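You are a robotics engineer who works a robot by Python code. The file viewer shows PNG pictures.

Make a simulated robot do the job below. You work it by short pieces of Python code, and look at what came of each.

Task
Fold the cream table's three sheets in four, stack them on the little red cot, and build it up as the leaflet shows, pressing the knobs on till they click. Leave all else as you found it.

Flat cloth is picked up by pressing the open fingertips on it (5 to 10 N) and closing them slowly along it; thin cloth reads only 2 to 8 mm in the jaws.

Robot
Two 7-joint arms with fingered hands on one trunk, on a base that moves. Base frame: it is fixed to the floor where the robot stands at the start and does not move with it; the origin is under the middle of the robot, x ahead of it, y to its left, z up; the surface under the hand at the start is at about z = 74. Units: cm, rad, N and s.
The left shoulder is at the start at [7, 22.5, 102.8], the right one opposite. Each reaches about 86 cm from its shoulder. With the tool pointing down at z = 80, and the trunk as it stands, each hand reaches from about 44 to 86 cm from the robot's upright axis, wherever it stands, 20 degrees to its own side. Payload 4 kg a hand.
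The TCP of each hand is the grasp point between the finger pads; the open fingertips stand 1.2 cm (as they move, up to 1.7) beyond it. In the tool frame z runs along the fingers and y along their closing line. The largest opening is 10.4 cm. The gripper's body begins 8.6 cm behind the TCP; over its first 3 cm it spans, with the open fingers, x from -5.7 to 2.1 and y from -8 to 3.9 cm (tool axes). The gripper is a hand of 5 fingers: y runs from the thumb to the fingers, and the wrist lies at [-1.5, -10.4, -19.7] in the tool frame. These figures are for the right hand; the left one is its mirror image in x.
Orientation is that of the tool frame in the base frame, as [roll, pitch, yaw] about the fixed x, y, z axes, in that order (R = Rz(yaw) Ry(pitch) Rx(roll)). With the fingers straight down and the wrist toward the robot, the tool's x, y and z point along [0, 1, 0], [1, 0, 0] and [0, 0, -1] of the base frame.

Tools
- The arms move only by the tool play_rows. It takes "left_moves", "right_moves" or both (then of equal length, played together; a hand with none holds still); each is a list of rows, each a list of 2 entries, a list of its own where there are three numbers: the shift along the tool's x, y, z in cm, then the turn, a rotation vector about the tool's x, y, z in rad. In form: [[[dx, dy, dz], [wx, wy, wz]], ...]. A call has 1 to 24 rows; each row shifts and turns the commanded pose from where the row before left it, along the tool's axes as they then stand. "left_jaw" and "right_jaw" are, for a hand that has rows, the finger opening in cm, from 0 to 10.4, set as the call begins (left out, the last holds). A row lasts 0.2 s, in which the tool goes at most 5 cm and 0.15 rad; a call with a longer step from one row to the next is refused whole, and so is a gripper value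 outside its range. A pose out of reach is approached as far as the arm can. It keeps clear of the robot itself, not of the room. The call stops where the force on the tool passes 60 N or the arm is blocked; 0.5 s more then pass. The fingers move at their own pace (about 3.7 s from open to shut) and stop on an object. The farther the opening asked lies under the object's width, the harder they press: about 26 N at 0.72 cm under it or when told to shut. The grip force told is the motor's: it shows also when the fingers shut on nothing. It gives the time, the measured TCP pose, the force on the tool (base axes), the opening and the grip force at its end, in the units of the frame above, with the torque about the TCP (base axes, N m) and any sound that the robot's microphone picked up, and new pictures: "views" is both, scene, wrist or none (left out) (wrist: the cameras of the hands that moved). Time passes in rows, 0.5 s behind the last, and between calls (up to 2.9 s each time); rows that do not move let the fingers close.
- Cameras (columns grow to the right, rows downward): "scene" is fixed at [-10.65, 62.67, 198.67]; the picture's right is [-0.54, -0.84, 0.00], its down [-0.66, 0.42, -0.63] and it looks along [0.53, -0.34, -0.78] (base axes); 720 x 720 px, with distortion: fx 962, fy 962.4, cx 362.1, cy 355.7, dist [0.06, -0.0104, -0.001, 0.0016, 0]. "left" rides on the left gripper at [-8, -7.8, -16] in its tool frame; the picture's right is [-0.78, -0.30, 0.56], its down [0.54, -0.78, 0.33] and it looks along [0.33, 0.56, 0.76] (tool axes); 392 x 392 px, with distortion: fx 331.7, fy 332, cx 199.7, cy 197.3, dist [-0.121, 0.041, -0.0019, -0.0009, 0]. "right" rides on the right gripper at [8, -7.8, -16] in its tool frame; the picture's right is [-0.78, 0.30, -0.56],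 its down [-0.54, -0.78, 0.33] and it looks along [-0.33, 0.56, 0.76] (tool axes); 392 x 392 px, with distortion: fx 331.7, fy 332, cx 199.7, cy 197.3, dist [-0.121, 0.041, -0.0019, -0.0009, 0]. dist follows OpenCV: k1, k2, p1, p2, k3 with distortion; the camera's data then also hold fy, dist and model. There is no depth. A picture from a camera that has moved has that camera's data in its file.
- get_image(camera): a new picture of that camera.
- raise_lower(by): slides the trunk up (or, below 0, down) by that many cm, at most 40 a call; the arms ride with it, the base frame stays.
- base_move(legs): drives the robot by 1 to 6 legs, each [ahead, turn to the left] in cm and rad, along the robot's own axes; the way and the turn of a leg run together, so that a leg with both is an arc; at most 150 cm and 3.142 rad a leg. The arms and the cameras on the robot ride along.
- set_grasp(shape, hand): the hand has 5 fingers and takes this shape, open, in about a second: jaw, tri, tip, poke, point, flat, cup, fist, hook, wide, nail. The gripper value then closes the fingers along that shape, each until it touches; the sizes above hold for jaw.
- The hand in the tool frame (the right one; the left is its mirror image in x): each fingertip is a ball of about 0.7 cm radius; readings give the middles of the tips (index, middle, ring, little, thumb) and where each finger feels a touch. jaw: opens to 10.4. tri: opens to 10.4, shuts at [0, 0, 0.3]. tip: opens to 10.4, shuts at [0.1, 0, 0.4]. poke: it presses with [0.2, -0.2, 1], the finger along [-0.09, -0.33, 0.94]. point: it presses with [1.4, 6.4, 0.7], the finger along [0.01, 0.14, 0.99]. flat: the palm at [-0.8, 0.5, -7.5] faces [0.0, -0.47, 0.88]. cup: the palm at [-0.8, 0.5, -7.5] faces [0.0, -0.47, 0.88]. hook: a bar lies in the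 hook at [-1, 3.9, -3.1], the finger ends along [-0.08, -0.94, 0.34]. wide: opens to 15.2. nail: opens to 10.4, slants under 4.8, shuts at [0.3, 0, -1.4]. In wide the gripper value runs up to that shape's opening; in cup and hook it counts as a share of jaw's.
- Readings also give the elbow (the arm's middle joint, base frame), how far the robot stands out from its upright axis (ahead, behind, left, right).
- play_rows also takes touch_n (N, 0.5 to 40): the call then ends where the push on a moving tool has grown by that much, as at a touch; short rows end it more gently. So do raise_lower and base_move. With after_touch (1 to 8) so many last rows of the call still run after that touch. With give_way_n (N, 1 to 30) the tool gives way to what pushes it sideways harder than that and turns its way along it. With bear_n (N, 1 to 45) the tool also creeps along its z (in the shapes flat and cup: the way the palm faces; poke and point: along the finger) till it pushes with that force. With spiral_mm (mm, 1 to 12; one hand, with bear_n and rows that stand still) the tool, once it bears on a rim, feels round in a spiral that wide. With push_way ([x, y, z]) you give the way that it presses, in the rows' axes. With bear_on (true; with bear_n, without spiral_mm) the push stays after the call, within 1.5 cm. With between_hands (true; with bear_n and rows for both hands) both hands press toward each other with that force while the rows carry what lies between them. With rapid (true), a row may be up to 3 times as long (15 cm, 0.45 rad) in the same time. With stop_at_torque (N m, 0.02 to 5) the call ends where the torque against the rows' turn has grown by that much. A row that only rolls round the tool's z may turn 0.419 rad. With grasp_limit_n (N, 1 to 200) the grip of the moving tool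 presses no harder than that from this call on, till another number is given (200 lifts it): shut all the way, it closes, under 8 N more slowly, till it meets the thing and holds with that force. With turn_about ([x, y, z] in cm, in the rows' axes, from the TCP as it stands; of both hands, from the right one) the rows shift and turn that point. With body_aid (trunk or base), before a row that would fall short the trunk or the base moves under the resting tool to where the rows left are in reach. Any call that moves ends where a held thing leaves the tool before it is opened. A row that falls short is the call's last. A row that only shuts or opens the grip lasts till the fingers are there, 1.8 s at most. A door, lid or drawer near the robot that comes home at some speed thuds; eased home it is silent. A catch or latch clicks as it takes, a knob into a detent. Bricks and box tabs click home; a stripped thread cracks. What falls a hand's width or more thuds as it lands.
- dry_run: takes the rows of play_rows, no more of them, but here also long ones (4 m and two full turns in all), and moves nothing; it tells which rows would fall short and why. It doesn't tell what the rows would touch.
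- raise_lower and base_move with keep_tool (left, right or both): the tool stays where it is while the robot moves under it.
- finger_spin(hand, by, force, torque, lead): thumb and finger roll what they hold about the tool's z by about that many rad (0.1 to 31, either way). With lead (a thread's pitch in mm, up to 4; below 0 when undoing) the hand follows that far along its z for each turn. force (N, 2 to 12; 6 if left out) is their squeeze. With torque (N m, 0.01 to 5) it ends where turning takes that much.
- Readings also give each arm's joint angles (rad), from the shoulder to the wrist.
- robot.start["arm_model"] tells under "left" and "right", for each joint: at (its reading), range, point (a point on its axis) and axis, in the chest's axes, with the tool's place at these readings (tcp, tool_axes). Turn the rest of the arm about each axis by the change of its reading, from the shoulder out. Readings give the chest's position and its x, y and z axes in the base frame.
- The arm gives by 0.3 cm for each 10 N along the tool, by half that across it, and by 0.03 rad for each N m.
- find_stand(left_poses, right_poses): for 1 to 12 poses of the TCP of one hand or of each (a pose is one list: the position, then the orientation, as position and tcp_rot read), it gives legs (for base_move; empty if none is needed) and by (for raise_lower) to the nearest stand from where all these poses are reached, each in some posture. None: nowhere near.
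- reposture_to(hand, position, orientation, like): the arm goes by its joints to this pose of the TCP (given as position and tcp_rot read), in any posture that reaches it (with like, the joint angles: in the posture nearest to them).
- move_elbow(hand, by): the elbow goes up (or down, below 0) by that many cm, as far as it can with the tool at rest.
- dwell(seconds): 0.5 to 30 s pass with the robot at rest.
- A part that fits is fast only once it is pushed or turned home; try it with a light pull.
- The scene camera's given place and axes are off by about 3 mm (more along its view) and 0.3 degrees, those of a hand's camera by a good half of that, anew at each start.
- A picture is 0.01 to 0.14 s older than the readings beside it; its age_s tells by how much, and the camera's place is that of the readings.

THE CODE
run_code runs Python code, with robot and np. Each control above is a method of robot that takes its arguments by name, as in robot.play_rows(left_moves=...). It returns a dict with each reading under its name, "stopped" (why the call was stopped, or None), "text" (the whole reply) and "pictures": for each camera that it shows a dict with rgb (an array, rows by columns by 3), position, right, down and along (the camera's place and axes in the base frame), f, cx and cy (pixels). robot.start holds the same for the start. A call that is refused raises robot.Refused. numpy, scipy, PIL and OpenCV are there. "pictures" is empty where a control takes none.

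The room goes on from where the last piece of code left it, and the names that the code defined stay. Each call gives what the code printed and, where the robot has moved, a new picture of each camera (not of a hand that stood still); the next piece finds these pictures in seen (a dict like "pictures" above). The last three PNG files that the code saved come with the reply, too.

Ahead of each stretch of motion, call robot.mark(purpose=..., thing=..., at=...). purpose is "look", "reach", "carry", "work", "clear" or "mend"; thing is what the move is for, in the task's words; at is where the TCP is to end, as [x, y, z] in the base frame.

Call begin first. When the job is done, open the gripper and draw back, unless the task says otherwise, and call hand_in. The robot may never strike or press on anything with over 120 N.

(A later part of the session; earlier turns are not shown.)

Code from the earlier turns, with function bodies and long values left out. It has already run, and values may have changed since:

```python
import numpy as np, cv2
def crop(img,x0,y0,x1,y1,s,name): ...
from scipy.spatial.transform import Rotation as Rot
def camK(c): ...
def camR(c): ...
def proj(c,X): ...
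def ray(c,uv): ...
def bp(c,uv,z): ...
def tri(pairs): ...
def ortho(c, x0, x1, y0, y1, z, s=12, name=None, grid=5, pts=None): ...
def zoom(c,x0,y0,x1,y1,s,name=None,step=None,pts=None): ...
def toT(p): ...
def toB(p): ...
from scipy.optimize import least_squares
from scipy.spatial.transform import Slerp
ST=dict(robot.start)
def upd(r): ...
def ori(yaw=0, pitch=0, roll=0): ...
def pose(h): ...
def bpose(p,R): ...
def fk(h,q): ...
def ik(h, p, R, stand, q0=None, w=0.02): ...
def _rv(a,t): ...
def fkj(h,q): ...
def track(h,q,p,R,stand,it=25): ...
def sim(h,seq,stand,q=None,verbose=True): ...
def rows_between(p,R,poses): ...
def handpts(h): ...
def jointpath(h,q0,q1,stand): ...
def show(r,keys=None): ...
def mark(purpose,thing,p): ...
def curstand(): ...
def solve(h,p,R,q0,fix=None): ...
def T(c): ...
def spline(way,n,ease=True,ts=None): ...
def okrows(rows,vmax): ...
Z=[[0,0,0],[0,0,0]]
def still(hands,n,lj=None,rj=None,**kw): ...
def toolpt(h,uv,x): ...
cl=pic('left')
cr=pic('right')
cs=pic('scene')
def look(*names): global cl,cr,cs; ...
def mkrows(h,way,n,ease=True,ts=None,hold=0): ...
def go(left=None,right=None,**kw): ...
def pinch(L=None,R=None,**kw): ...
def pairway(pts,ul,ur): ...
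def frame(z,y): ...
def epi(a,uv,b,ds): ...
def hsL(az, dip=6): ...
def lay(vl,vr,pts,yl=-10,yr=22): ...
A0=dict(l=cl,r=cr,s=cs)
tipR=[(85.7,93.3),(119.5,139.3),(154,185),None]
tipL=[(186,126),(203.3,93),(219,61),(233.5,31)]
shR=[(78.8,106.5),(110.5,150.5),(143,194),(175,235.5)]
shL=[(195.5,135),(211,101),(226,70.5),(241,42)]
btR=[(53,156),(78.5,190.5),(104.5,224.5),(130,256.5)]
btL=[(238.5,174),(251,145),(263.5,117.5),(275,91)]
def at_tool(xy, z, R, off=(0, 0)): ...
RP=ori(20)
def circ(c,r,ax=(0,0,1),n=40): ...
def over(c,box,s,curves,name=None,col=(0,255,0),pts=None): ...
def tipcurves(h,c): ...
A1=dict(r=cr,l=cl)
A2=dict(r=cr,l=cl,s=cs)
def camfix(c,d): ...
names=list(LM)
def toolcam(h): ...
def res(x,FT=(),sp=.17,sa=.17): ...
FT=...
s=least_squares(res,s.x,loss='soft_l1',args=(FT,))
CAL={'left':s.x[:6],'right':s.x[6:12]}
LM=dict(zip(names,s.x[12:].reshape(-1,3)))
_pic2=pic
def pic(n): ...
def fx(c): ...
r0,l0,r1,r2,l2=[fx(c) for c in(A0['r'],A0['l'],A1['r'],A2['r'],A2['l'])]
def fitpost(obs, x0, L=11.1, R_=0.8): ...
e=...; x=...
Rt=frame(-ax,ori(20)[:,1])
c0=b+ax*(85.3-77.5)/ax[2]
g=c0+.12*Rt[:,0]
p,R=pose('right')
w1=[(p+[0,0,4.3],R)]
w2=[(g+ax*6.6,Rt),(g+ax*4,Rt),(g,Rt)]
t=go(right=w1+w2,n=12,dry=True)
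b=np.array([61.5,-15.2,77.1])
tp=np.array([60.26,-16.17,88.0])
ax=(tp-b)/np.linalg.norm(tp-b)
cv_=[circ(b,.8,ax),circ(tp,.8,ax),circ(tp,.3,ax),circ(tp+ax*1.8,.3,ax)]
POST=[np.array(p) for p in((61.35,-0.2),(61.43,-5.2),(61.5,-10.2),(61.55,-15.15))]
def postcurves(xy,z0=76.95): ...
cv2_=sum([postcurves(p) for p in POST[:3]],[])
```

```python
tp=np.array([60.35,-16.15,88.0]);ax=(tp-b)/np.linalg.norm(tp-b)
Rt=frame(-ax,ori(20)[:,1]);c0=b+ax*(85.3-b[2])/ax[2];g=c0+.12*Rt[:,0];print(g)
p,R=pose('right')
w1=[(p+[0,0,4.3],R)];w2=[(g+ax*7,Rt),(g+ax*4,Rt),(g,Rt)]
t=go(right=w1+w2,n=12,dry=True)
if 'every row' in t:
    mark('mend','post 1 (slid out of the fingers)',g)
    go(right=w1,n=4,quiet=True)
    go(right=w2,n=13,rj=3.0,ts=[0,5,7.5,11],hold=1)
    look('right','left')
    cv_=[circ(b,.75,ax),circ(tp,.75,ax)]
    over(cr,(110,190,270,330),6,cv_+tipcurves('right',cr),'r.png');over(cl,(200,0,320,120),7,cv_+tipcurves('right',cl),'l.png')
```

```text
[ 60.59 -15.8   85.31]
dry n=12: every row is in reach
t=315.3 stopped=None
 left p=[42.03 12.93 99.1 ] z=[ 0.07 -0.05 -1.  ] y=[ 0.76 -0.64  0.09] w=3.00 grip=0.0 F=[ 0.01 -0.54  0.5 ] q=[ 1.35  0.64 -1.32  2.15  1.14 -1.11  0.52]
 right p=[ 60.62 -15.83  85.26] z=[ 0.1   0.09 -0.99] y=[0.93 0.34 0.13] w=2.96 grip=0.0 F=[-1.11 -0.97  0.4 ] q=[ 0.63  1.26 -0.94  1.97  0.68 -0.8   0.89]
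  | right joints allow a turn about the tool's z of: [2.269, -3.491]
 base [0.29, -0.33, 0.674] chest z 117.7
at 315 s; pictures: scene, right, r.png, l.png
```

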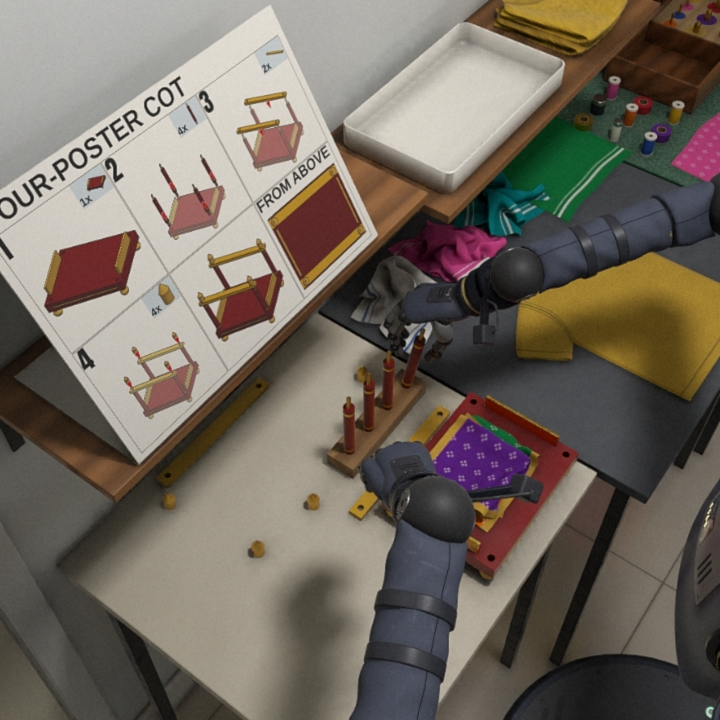

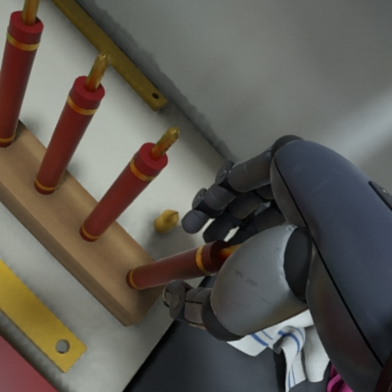

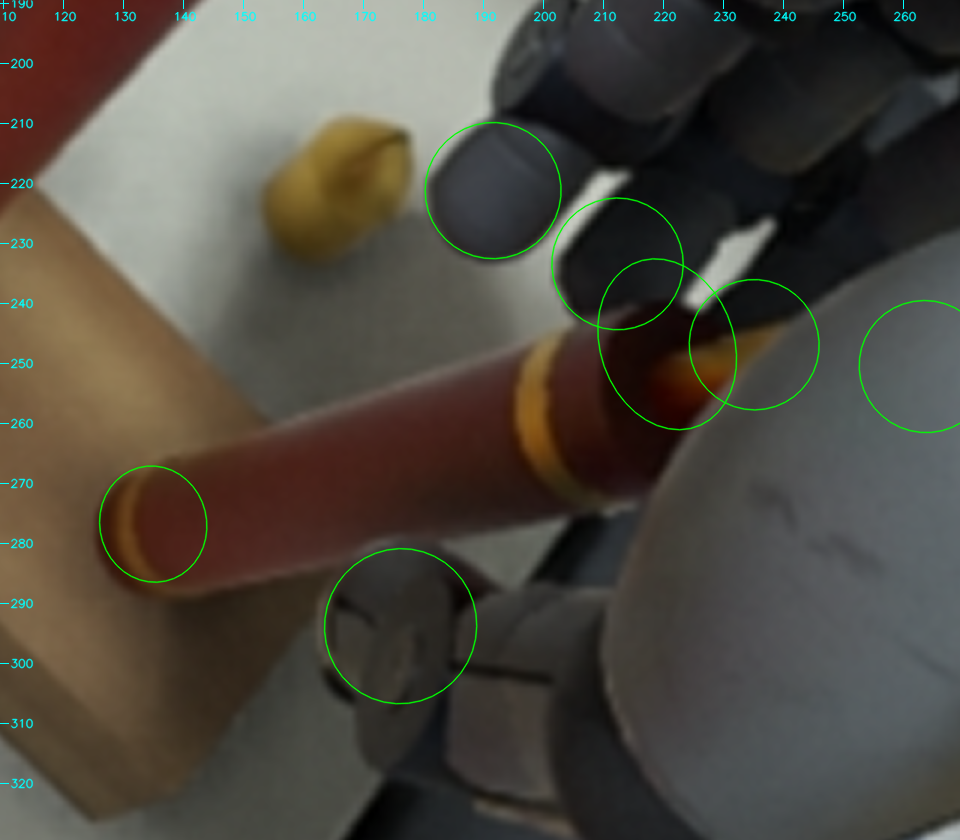

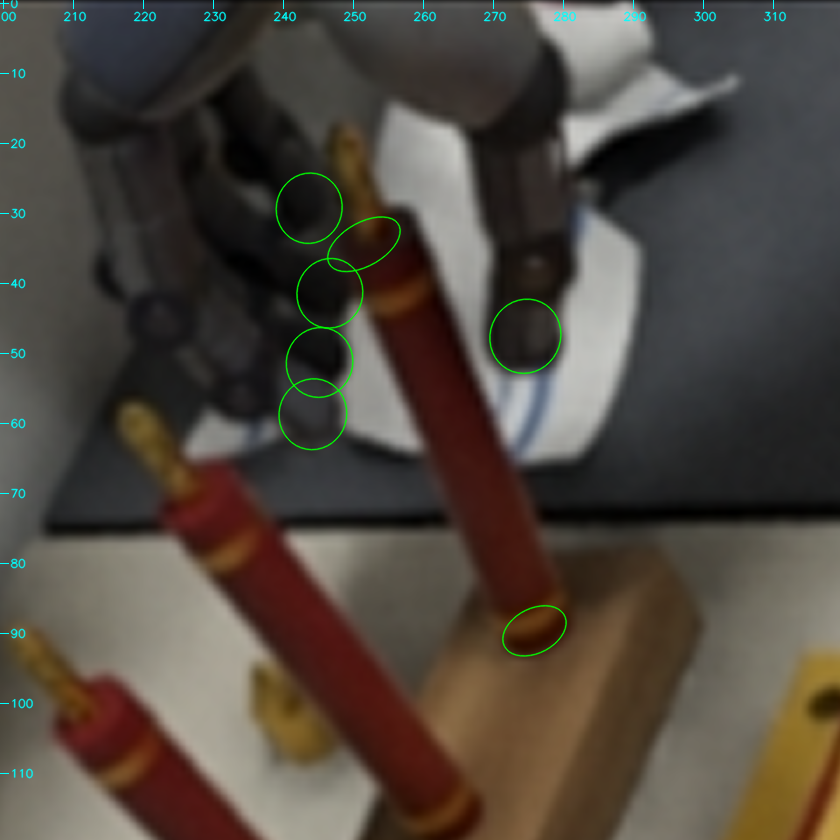

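```python
look('right','left')
zoom(cr,110,220,250,310,7,'r.png');zoom(cl,230,10,300,100,10,'l.png')
tp=tri([(cr,(223,254.5)),(cl,(254,32.5))]);b=tri([(cr,(135.5,278)),(cl,(275,89.3))]);print(tp,b,np.linalg.norm(tp[0]-b[0]))
p,R=pose('right');print(R.T@(tp[0]-p),R.T@(b[0]-p))
```

```text
(array([ 60.13, -16.51,  87.93]), [0.01, 0.01]) (array([ 61.55, -15.26,  77.1 ]), [0.1, 0.1]) 10.990325459904872
[-0.34 -0.35 -2.75] [-0.16  0.02  8.23]
at 315 s; pictures: r.png, l.png
```

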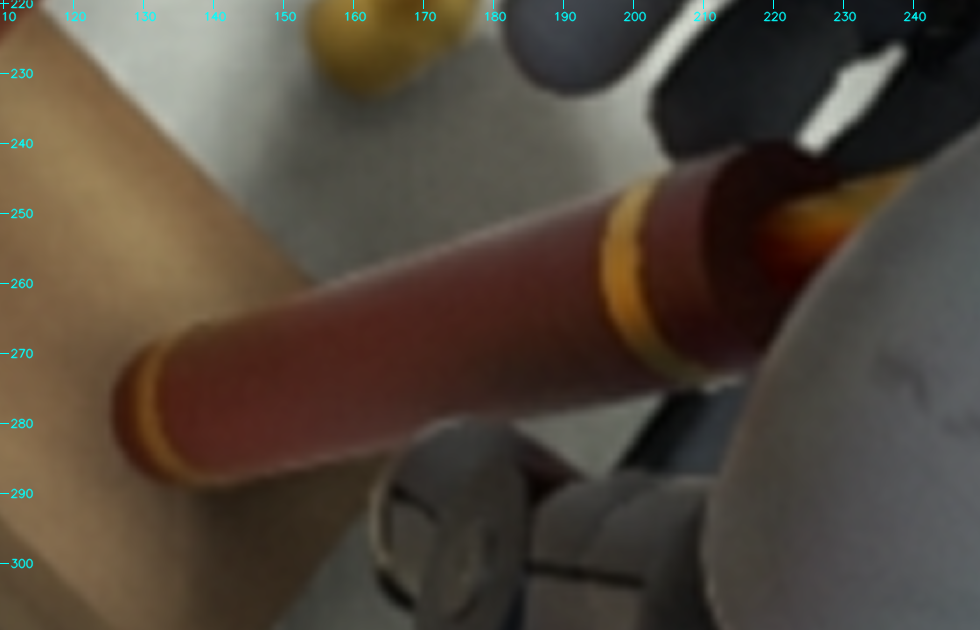

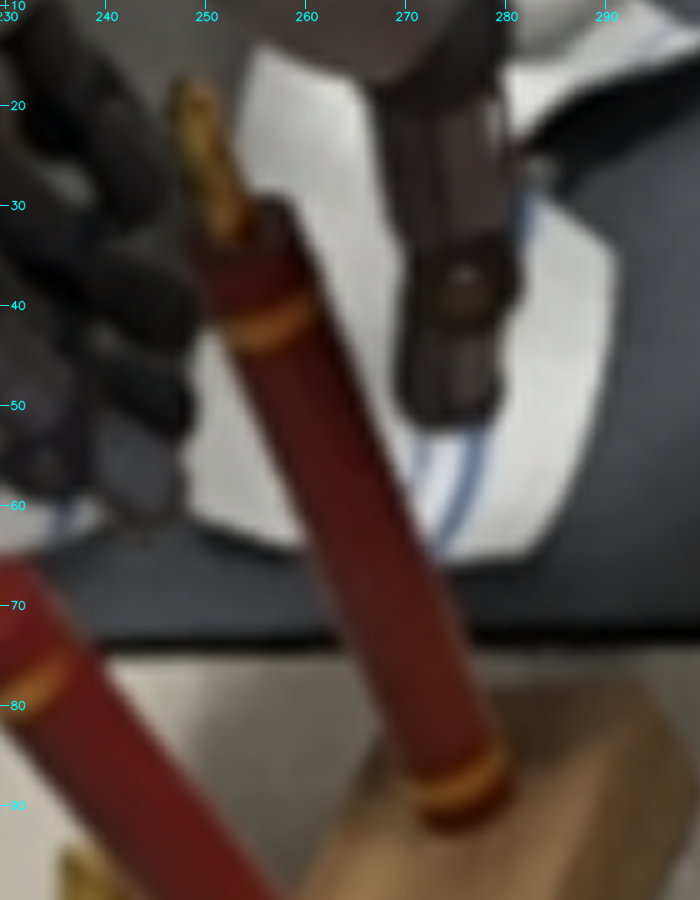

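```python
mark('mend','post 1 (grip anew)',p)
r=show(robot.play_rows(right_moves=[[[-.19,-.18,0],[0,0,0]]]+[Z]*6,right_jaw=0,grasp_limit_n=7))
print(ST['right_fingertips'],r.get('right_touch'))
look('right','left')
over(cr,(110,190,270,330),6,tipcurves('right',cr),'r.png');over(cl,(220,0,310,110),8,tipcurves('right',cl),'l.png')
```

```text
t=316.8 stopped=None
 left p=[42.03 12.94 99.09] z=[ 0.07 -0.05 -1.  ] y=[ 0.76 -0.64  0.09] w=3.00 grip=0.0 F=[ 0.05 -0.44  0.5 ] q=[ 1.35  0.64 -1.32  2.15  1.14 -1.11  0.52]
 right p=[ 60.54 -16.03  85.26] z=[ 0.1   0.09 -0.99] y=[0.93 0.34 0.13] w=0.89 grip=5.4 F=[-0.83 -1.07  0.9 ] q=[ 0.62  1.27 -0.94  1.98  0.68 -0.79  0.89]
  | left_mean force: [0.16, -0.42, 0.53]
  | right_mean force: [-0.3, -1.2, 0.81]
  | right_touch: [[0.36, 0.7, 0.41], [-0.65, 0.68, 0.36], -, -, [0.04, -0.71, 0.3]]
  | right joints allow a turn about the tool's z of: [2.269, -0.349]
 base [0.29, -0.33, 0.674] chest z 117.7
[[0.71, 1.12, 0.41], [-1.11, 1.0, 0.4], [-2.78, 0.57, 0.13], [-4.25, 0.84, -1.19], [-0.04, -1.32, 0.34]] [[0.36, 0.7, 0.41], [-0.65, 0.68, 0.36], None, None, [0.04, -0.71, 0.3]]
at 317 s; pictures: scene, right, r.png, l.png
```

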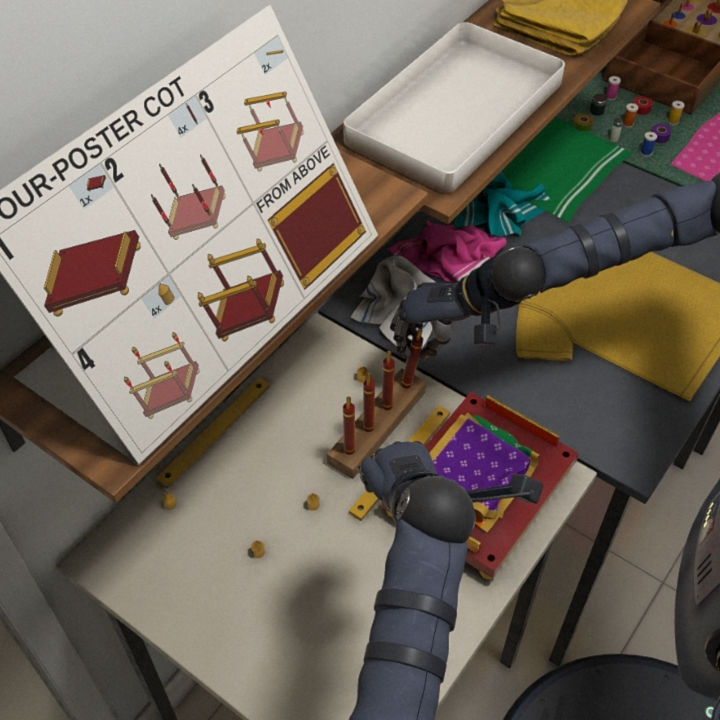

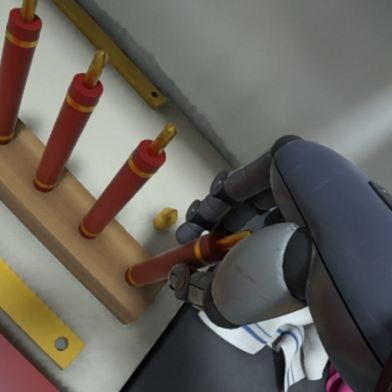

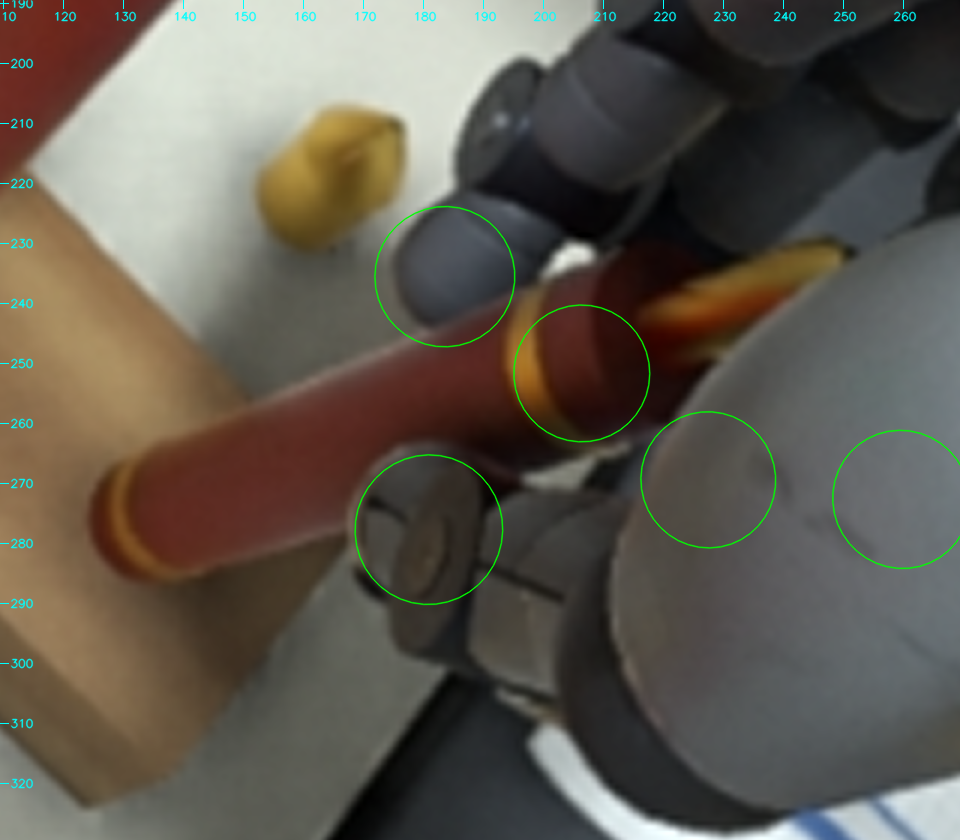

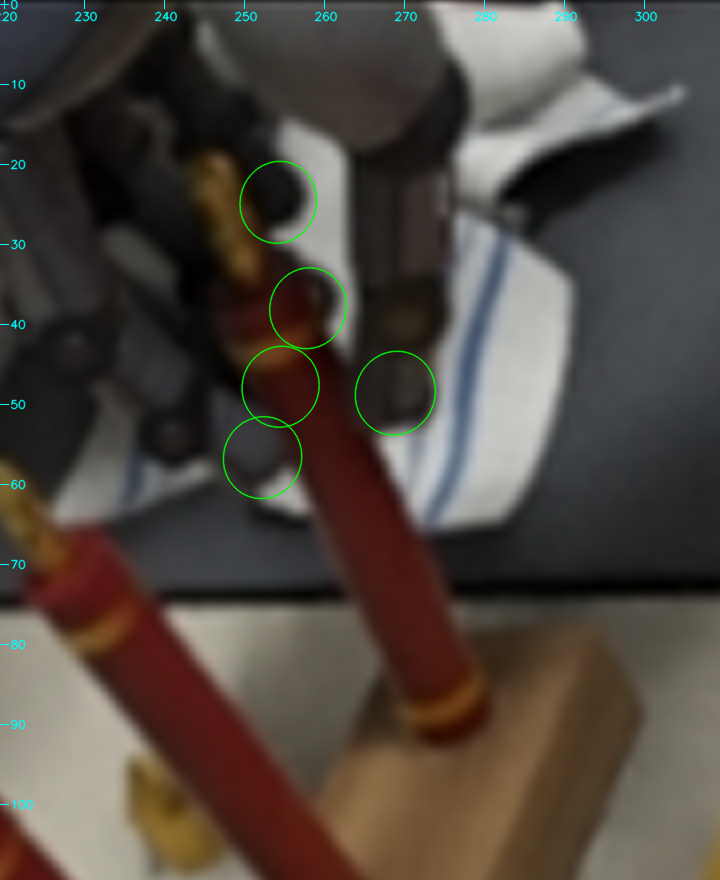

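```python
p,R=pose('right')
mark('carry','post 1',p+[-1,0,4])
Rm=Slerp([0,1],Rot.from_matrix([R,RP]))(.5).as_matrix()
r=go(right=[(p-R[:,2]*2,R),(p-R[:,2]*4+[0.2,.2,0],Rm)],n=6,hold=1,rj=0,grasp_limit_n=10)
print(ST['right_fingertips'],r.get('right_touch'))
look('right','left','scene')
zoom(cr,90,200,260,330,6,'r.png');zoom(cl,220,0,320,110,8,'l.png')
```

```text
t=318.7 stopped=None
 left p=[42.03 12.93 99.1 ] z=[ 0.07 -0.05 -1.  ] y=[ 0.76 -0.64  0.09] w=3.00 grip=0.1 F=[-0.05 -0.41  0.5 ] q=[ 1.35  0.64 -1.32  2.15  1.14 -1.11  0.52]
 right p=[ 60.35 -16.2   89.24] z=[ 0.05  0.04 -1.  ] y=[0.94 0.34 0.06] w=0.85 grip=9.9 F=[-0.6   0.12 -1.3 ] q=[ 0.73  1.28 -0.91  2.01  0.84 -0.95  0.79]
  | right_touch: [[0.28, 0.77, 0.44], [-0.75, 0.72, 0.4], -, -, [-0.06, -0.71, 0.31]]
  | right joints allow a turn about the tool's z of: [2.269, -3.491]
 base [0.29, -0.33, 0.674] chest z 117.7
[[0.62, 1.2, 0.4], [-1.21, 0.96, 0.43], [-2.78, 0.57, 0.13], [-4.32, 0.77, -1.24], [-0.04, -1.32, 0.34]] [[0.28, 0.77, 0.44], [-0.75, 0.72, 0.4], None, None, [-0.06, -0.71, 0.31]]
at 319 s; pictures: scene, right, r.png, l.png
```

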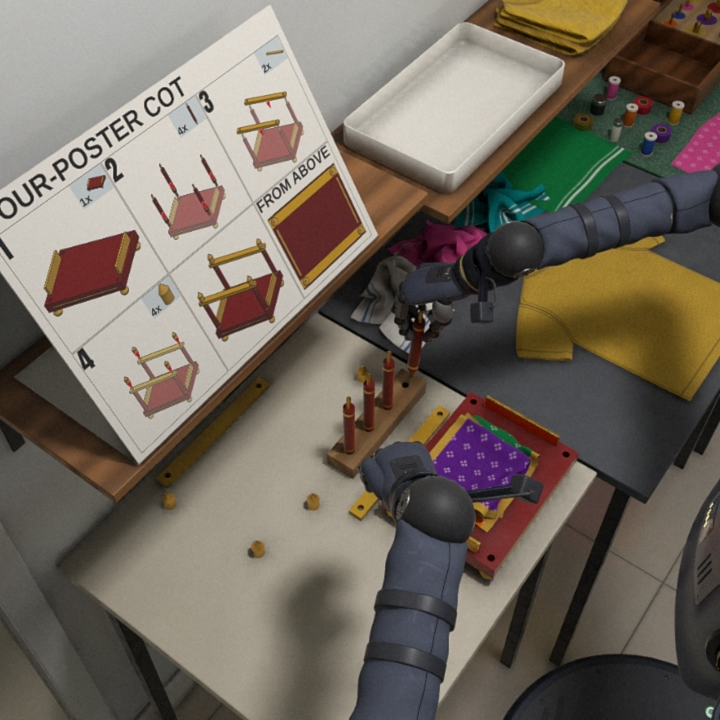

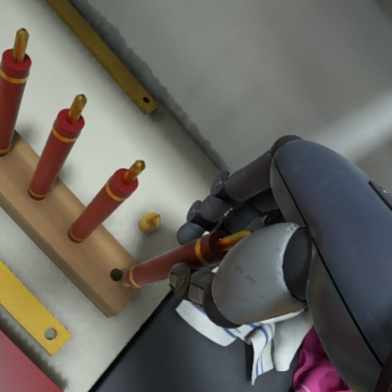

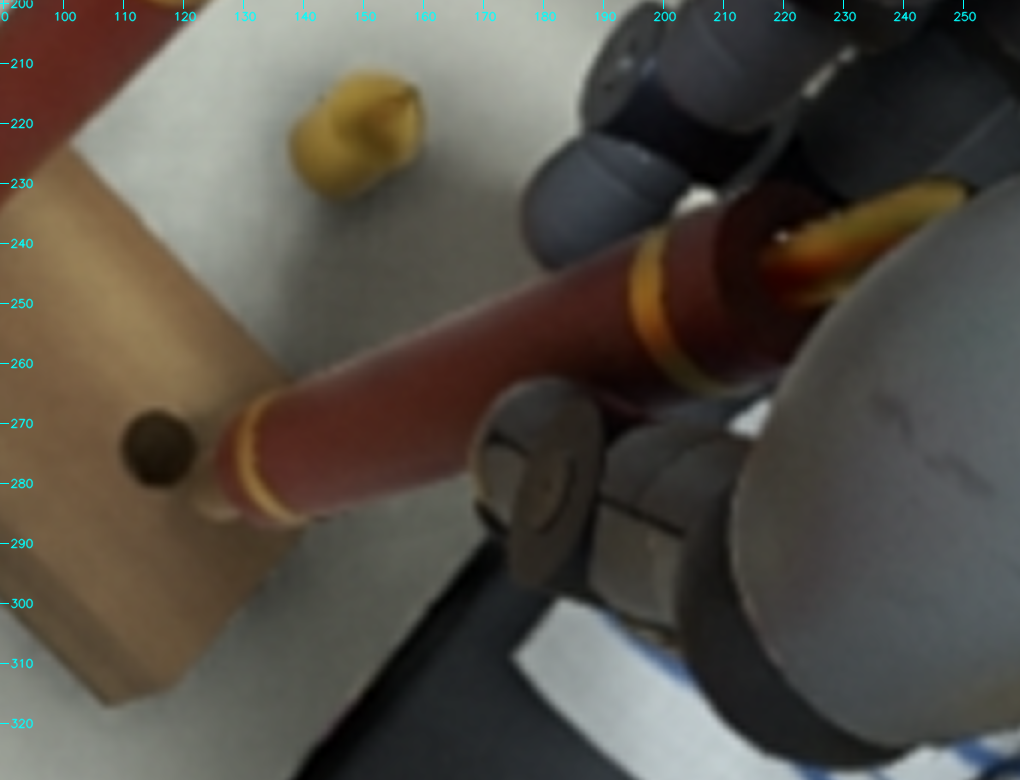

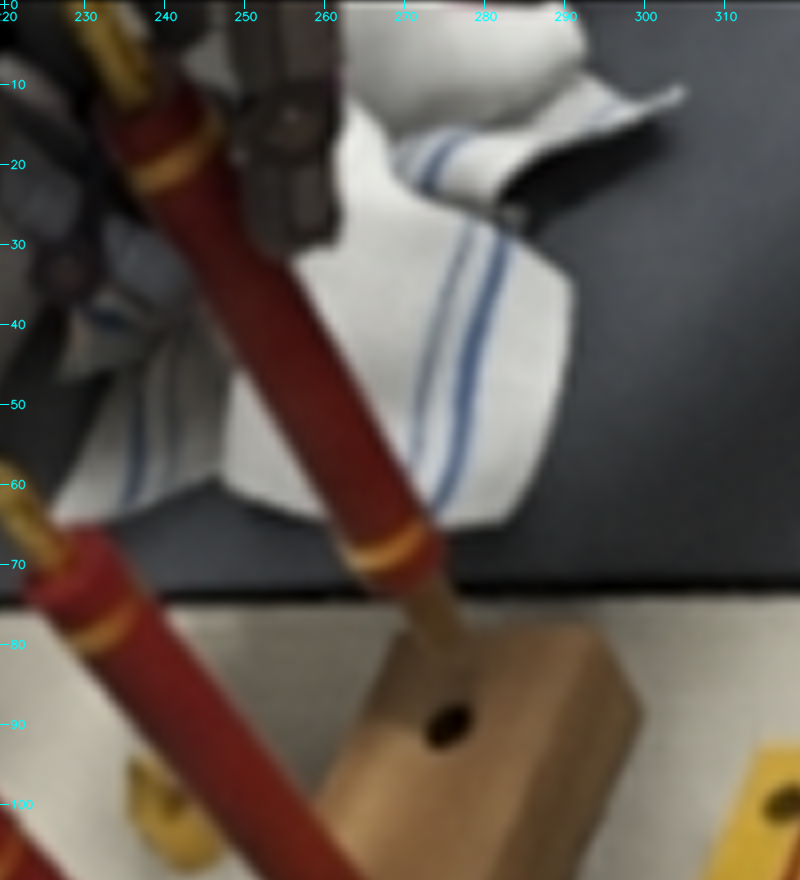

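```python
p,R=pose('right')
for n,a,b_ in(('sh',(222,245.5),(238,13)),('bt',(135,276),(269.3,69.3)),('peg',(126.5,280.3),(275.5,79.5))):
    X,e=tri([(cr,a),(cl,b_)]);print(n,X,e,R.T@(X-p))
def onplane_tool(c,h,uv,z):
    p,R=pose(h);o=R.T@(c['position']-p);d=R.T@ray(c,np.array(uv,float))[0];return o+d*(z-o[2])/d[2]
print(onplane_tool(cr,'right',(222,245.5),-2.8),onplane_tool(cr,'right',(135,276),8.2))
print('rack hole',tri([(cr,(116,274.3)),(cl,(275.6,90.2))]))
zoom(cs,385,300,445,400,9,'b.png')
```

```text
sh [ 60.76 -16.6   91.41] [0.03, 0.03] [-0.47  0.39 -2.17]
bt [ 60.81 -15.84  81.2 ] [0.06, 0.06] [-0.01  0.04  8.06]
peg [ 61.17 -16.    78.58] [0.0, 0.0] [-0.34  0.15 10.68]
[-0.09  0.05 -2.8 ] [-0.06  0.03  8.2 ]
rack hole (array([ 61.58, -15.19,  76.96]), [0.02, 0.02])
at 319 s; pictures: b.png
```

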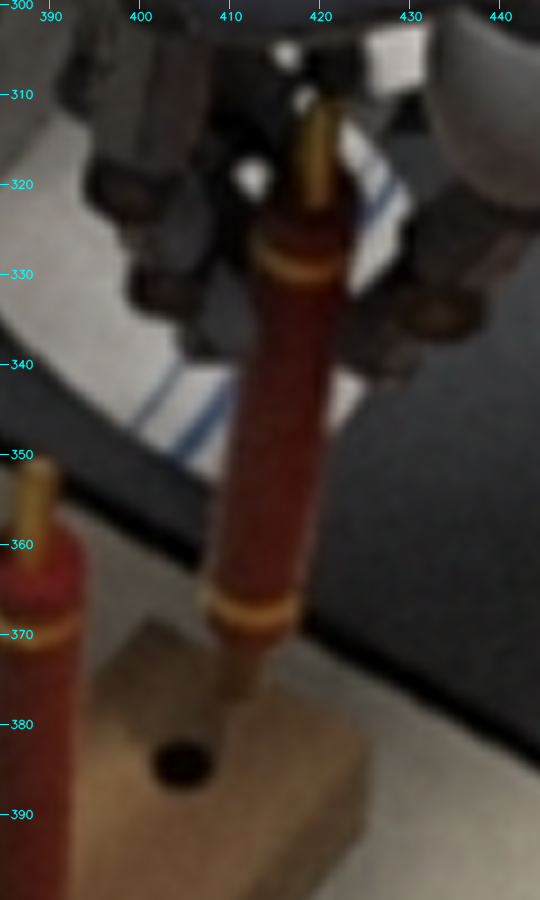

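```python
H=LM['FR'];g=at_tool(H,78.65+10.3+.7,RP,(-.07,.03))
wr=[(np.array([56,-17,91.6]),RP),(g+[.6,0,1.2],RP),(g,RP)]
t=go(right=wr,n=9,dry=True)
if 'every row' in t:
    mark('carry','post 1 to the far right hole',g)
    r=go(right=wr,n=9,hold=2)
    print(ST['right_fingertips'],r.get('right_touch'))
    look('right','left','scene')
    p,R=pose('right')
    cv_=[circ(H,.55),circ(p+R@[-.06,.03,8.2],.75),circ(p+R@[-.06,.03,10.2],.48)]
    over(cr,(95,245,175,315),12,cv_,'r.png');over(cl,(310,30,370,90),14,cv_,'l.png');zoom(cs,450,360,500,420,14,'b.png')
```

```text
dry n=9: every row is in reach
t=321.0 stopped=None
 left p=[42.03 12.94 99.1 ] z=[ 0.07 -0.05 -1.  ] y=[ 0.76 -0.64  0.09] w=3.00 grip=0.2 F=[ 0.05 -0.44  0.6 ] q=[ 1.35  0.64 -1.32  2.15  1.14 -1.11  0.52]
 right p=[ 50.53 -17.62  89.64] z=[-0. -0. -1.] y=[ 0.94  0.34 -0.  ] w=0.81 grip=10.2 F=[ 1.32 -1.03 -0.8 ] q=[ 0.63  1.5  -0.93  2.33  0.79 -0.99  1.  ]
  | left_mean force: [0.23, -0.32, 0.6]
  | right_mean force: [1.42, -0.27, -0.49]
  | right_touch: [[0.3, 0.83, 0.29], [-0.7, 0.74, 0.42], -, -, [-0.02, -0.66, 0.3]]
  | right joints allow a turn about the tool's z of: [1.92, -3.84]
 base [0.29, -0.33, 0.674] chest z 117.7
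[[0.62, 1.2, 0.4], [-1.04, 1.03, 0.37], [-2.78, 0.57, 0.13], [-4.32, 0.77, -1.24], [-0.08, -1.26, 0.29]] [[0.3, 0.83, 0.29], [-0.7, 0.74, 0.42], None, None, [-0.02, -0.66, 0.3]]
at 321 s; pictures: scene, right, r.png, l.png, b.png
```

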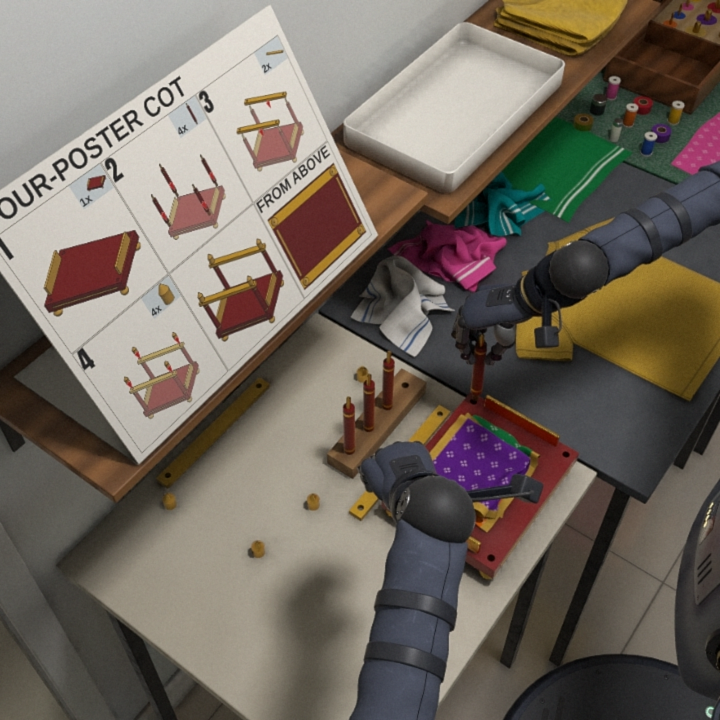

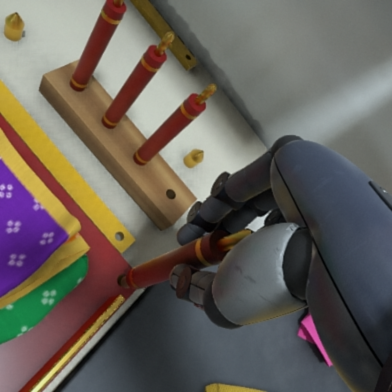

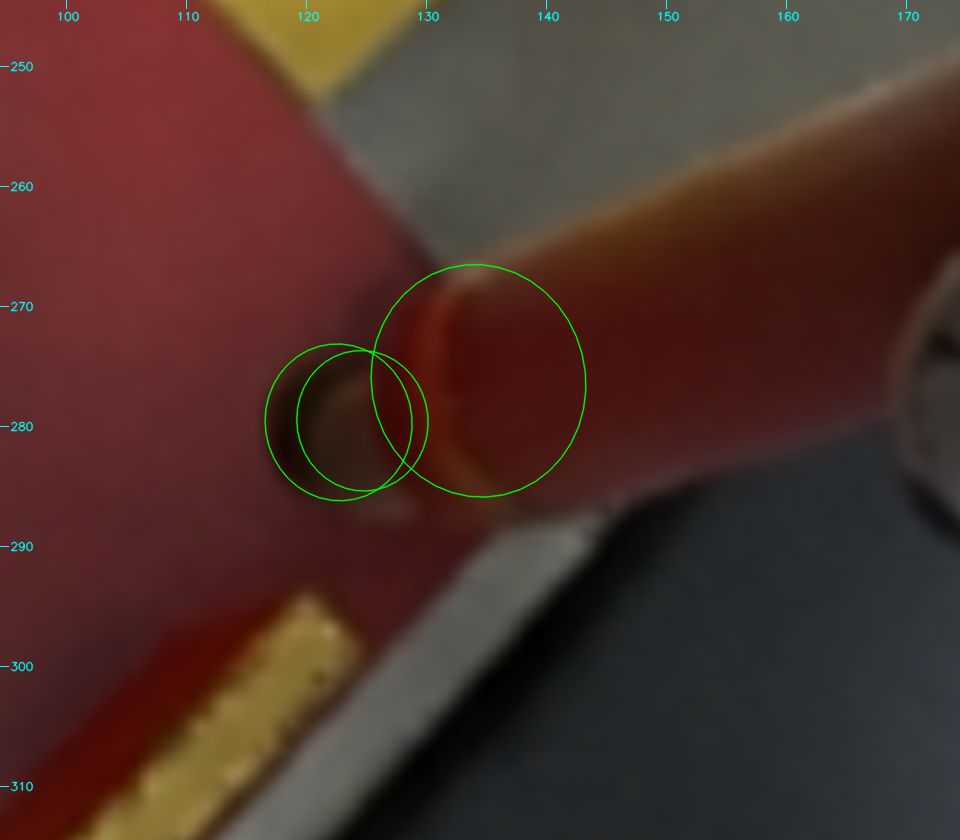

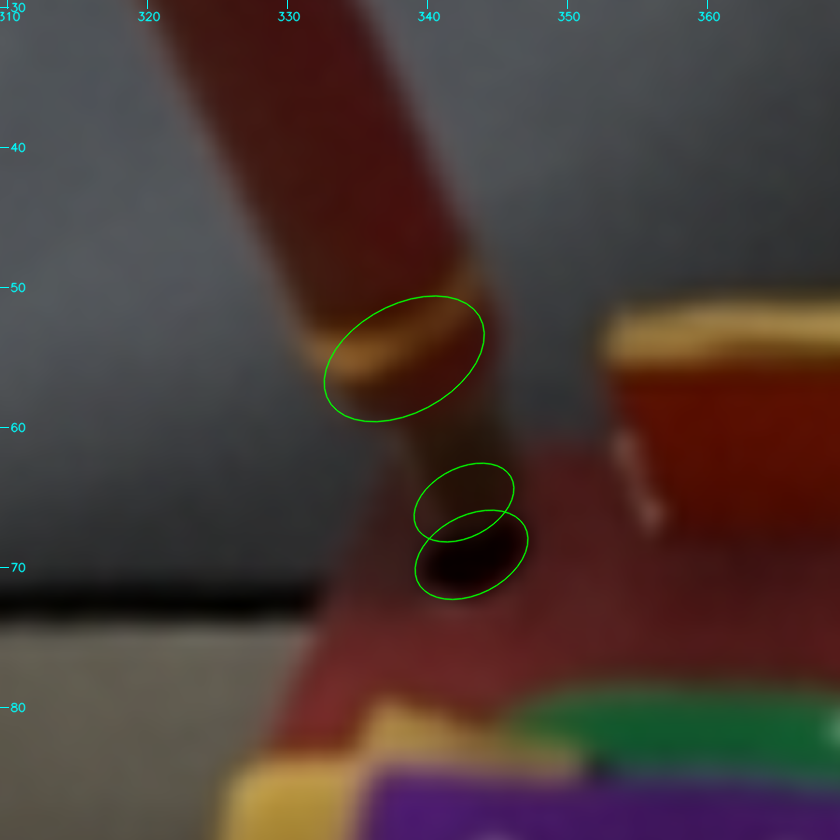

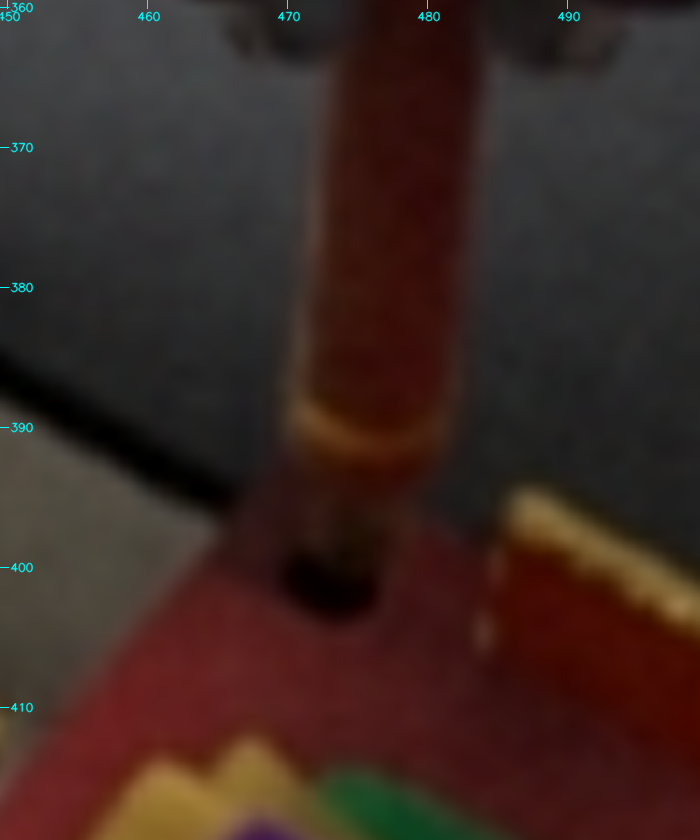

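```python
def trow(h,d): # table-frame shift as one row
    p,R=pose(h);return [list(map(float,R.T@np.array(d,float))),[0,0,0]]
def down(h,dz,step=.4,first=(0,0,0),**kw):
    n=int(np.ceil(dz/step));rows=([trow(h,first)] if np.any(first) else [])+[trow(h,(0,0,-dz/n))]*n
    r=show(robot.play_rows(**{h+'_moves':rows},**kw));print(ST[h+'_fingertips']);return r
mark('work','post 1 into its hole',(50.7,-17.5,86.8))
r=down('right',3.0,.35,first=(.16,.15,0),touch_n=5)
look('right','left')
zoom(cr,95,225,235,315,7,'r.png');zoom(cl,300,10,380,90,11,'l.png')
```

```text
t=323.8 stopped=stopped in row 10 (right hand): the force on the tool changed by as much as was asked; the commanded pose now lies on the row's line, as far along as the tool got
 left p=[42.   12.94 99.09] z=[ 0.07 -0.05 -1.  ] y=[ 0.76 -0.64  0.09] w=3.00 grip=0.1 F=[ 0.46 -0.49  0.8 ] q=[ 1.35  0.64 -1.32  2.15  1.14 -1.11  0.52]
 right p=[ 50.73 -17.49  86.99] z=[-0. -0. -1.] y=[ 0.94  0.34 -0.  ] w=0.78 grip=9.9 F=[-0.5  -2.16  0.8 ] q=[ 0.58  1.46 -0.96  2.29  0.7  -0.96  1.03]
  | right_touch: [[0.32, 0.85, 0.42], [-0.7, 0.74, 0.37], -, -, [0.02, -0.66, 0.33]]
  | right joints allow a turn about the tool's z of: [1.92, -3.84]
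  | stopped in row 10 (right hand): the force on the tool changed by as much as was asked; the commanded pose now lies on the row's line, as far along as the tool got
 base [0.29, -0.33, 0.674] chest z 117.7
[[0.62, 1.2, 0.4], [-1.04, 1.03, 0.37], [-2.78, 0.57, 0.13], [-4.32, 0.77, -1.24], [-0.08, -1.26, 0.29]]
at 324 s; pictures: scene, right, r.png, l.png
```

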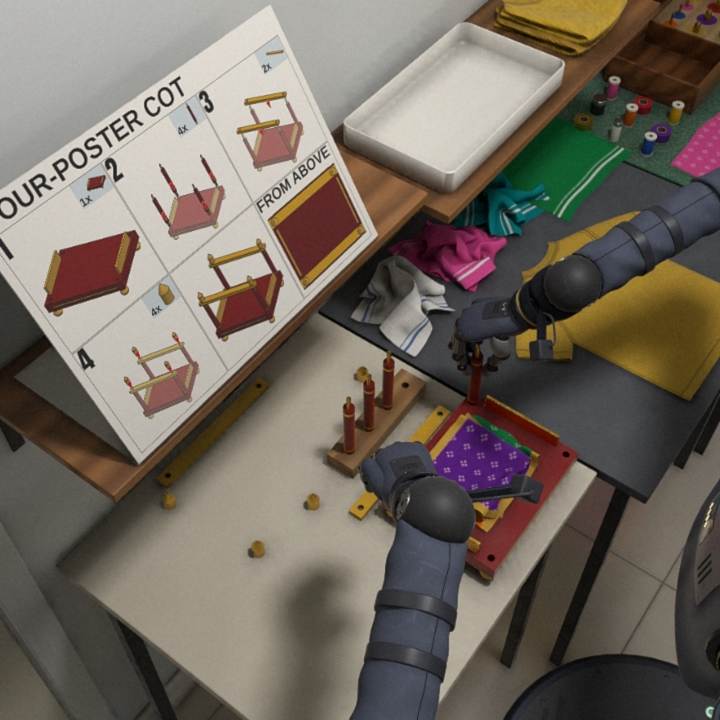

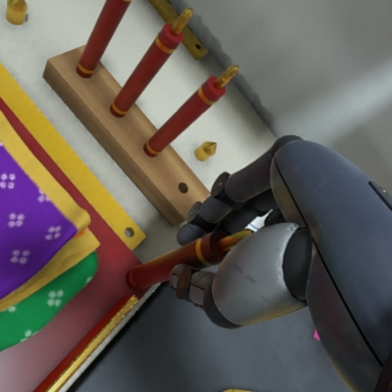

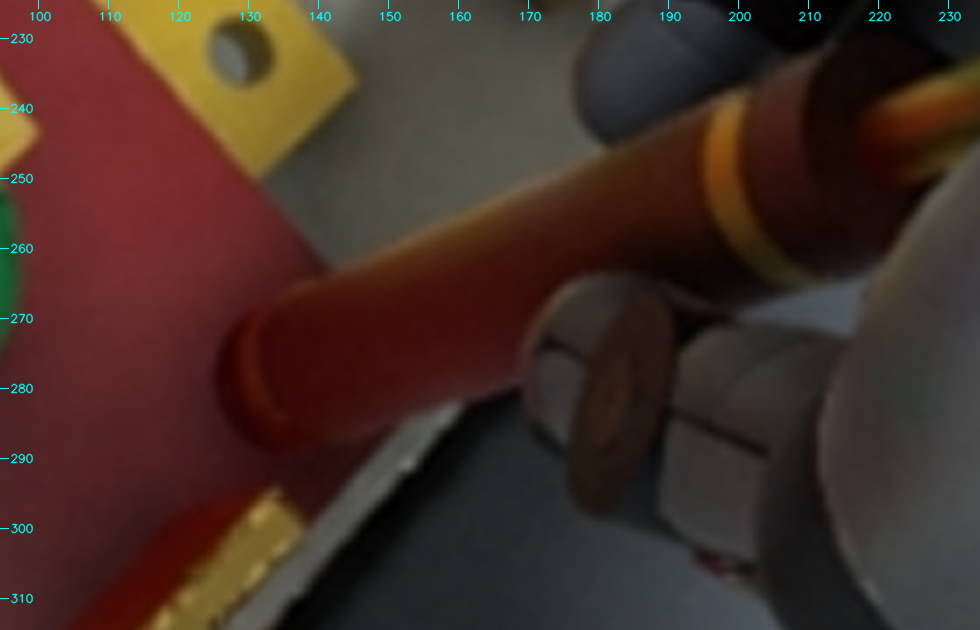

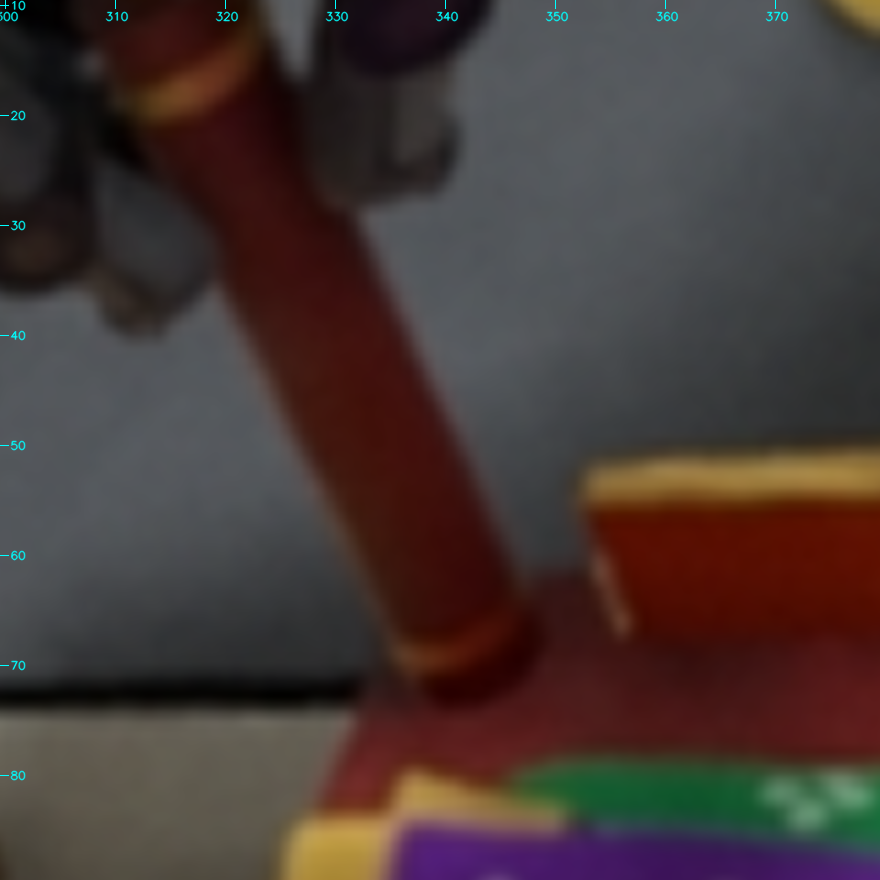

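```python
r=still(['right'],7,rj=0,bear_n=12,grasp_limit_n=14)
print(ST['right_fingertips'])
look('right','left')
zoom(cr,95,225,235,315,7,'r.png');zoom(cl,300,10,380,90,11,'l.png')
```

```text
t=325.4 stopped=None
 left p=[41.92 12.97 99.13] z=[ 0.07 -0.05 -1.  ] y=[ 0.76 -0.64  0.09] w=3.00 grip=0.0 F=[ 0.55 -0.53 -0.1 ] q=[ 1.35  0.64 -1.33  2.15  1.14 -1.11  0.52]
 right p=[ 50.74 -17.41  86.7 ] z=[ 0. -0. -1.] y=[0.94 0.34 0.  ] w=0.78 grip=14.2 F=[-0.57 -1.5  10.  ] q=[ 0.57  1.45 -0.96  2.29  0.68 -0.95  1.04]
  | left_mean force: [0.74, -0.29, 0.12]
  | right_mean force: [-0.02, -1.62, 8.57]
  | right_touch: [[0.4, 0.75, 0.46], [-0.78, 0.74, 0.37], -, -, [0.03, -0.72, 0.29]]
  | right joints allow a turn about the tool's z of: [1.92, -3.84]
 base [0.29, -0.33, 0.674] chest z 117.7
[[0.76, 1.23, 0.4], [-1.04, 1.03, 0.37], [-2.78, 0.57, 0.13], [-4.32, 0.77, -1.24], [-0.01, -1.25, 0.19]]
at 325 s; pictures: scene, r.png, l.png
```

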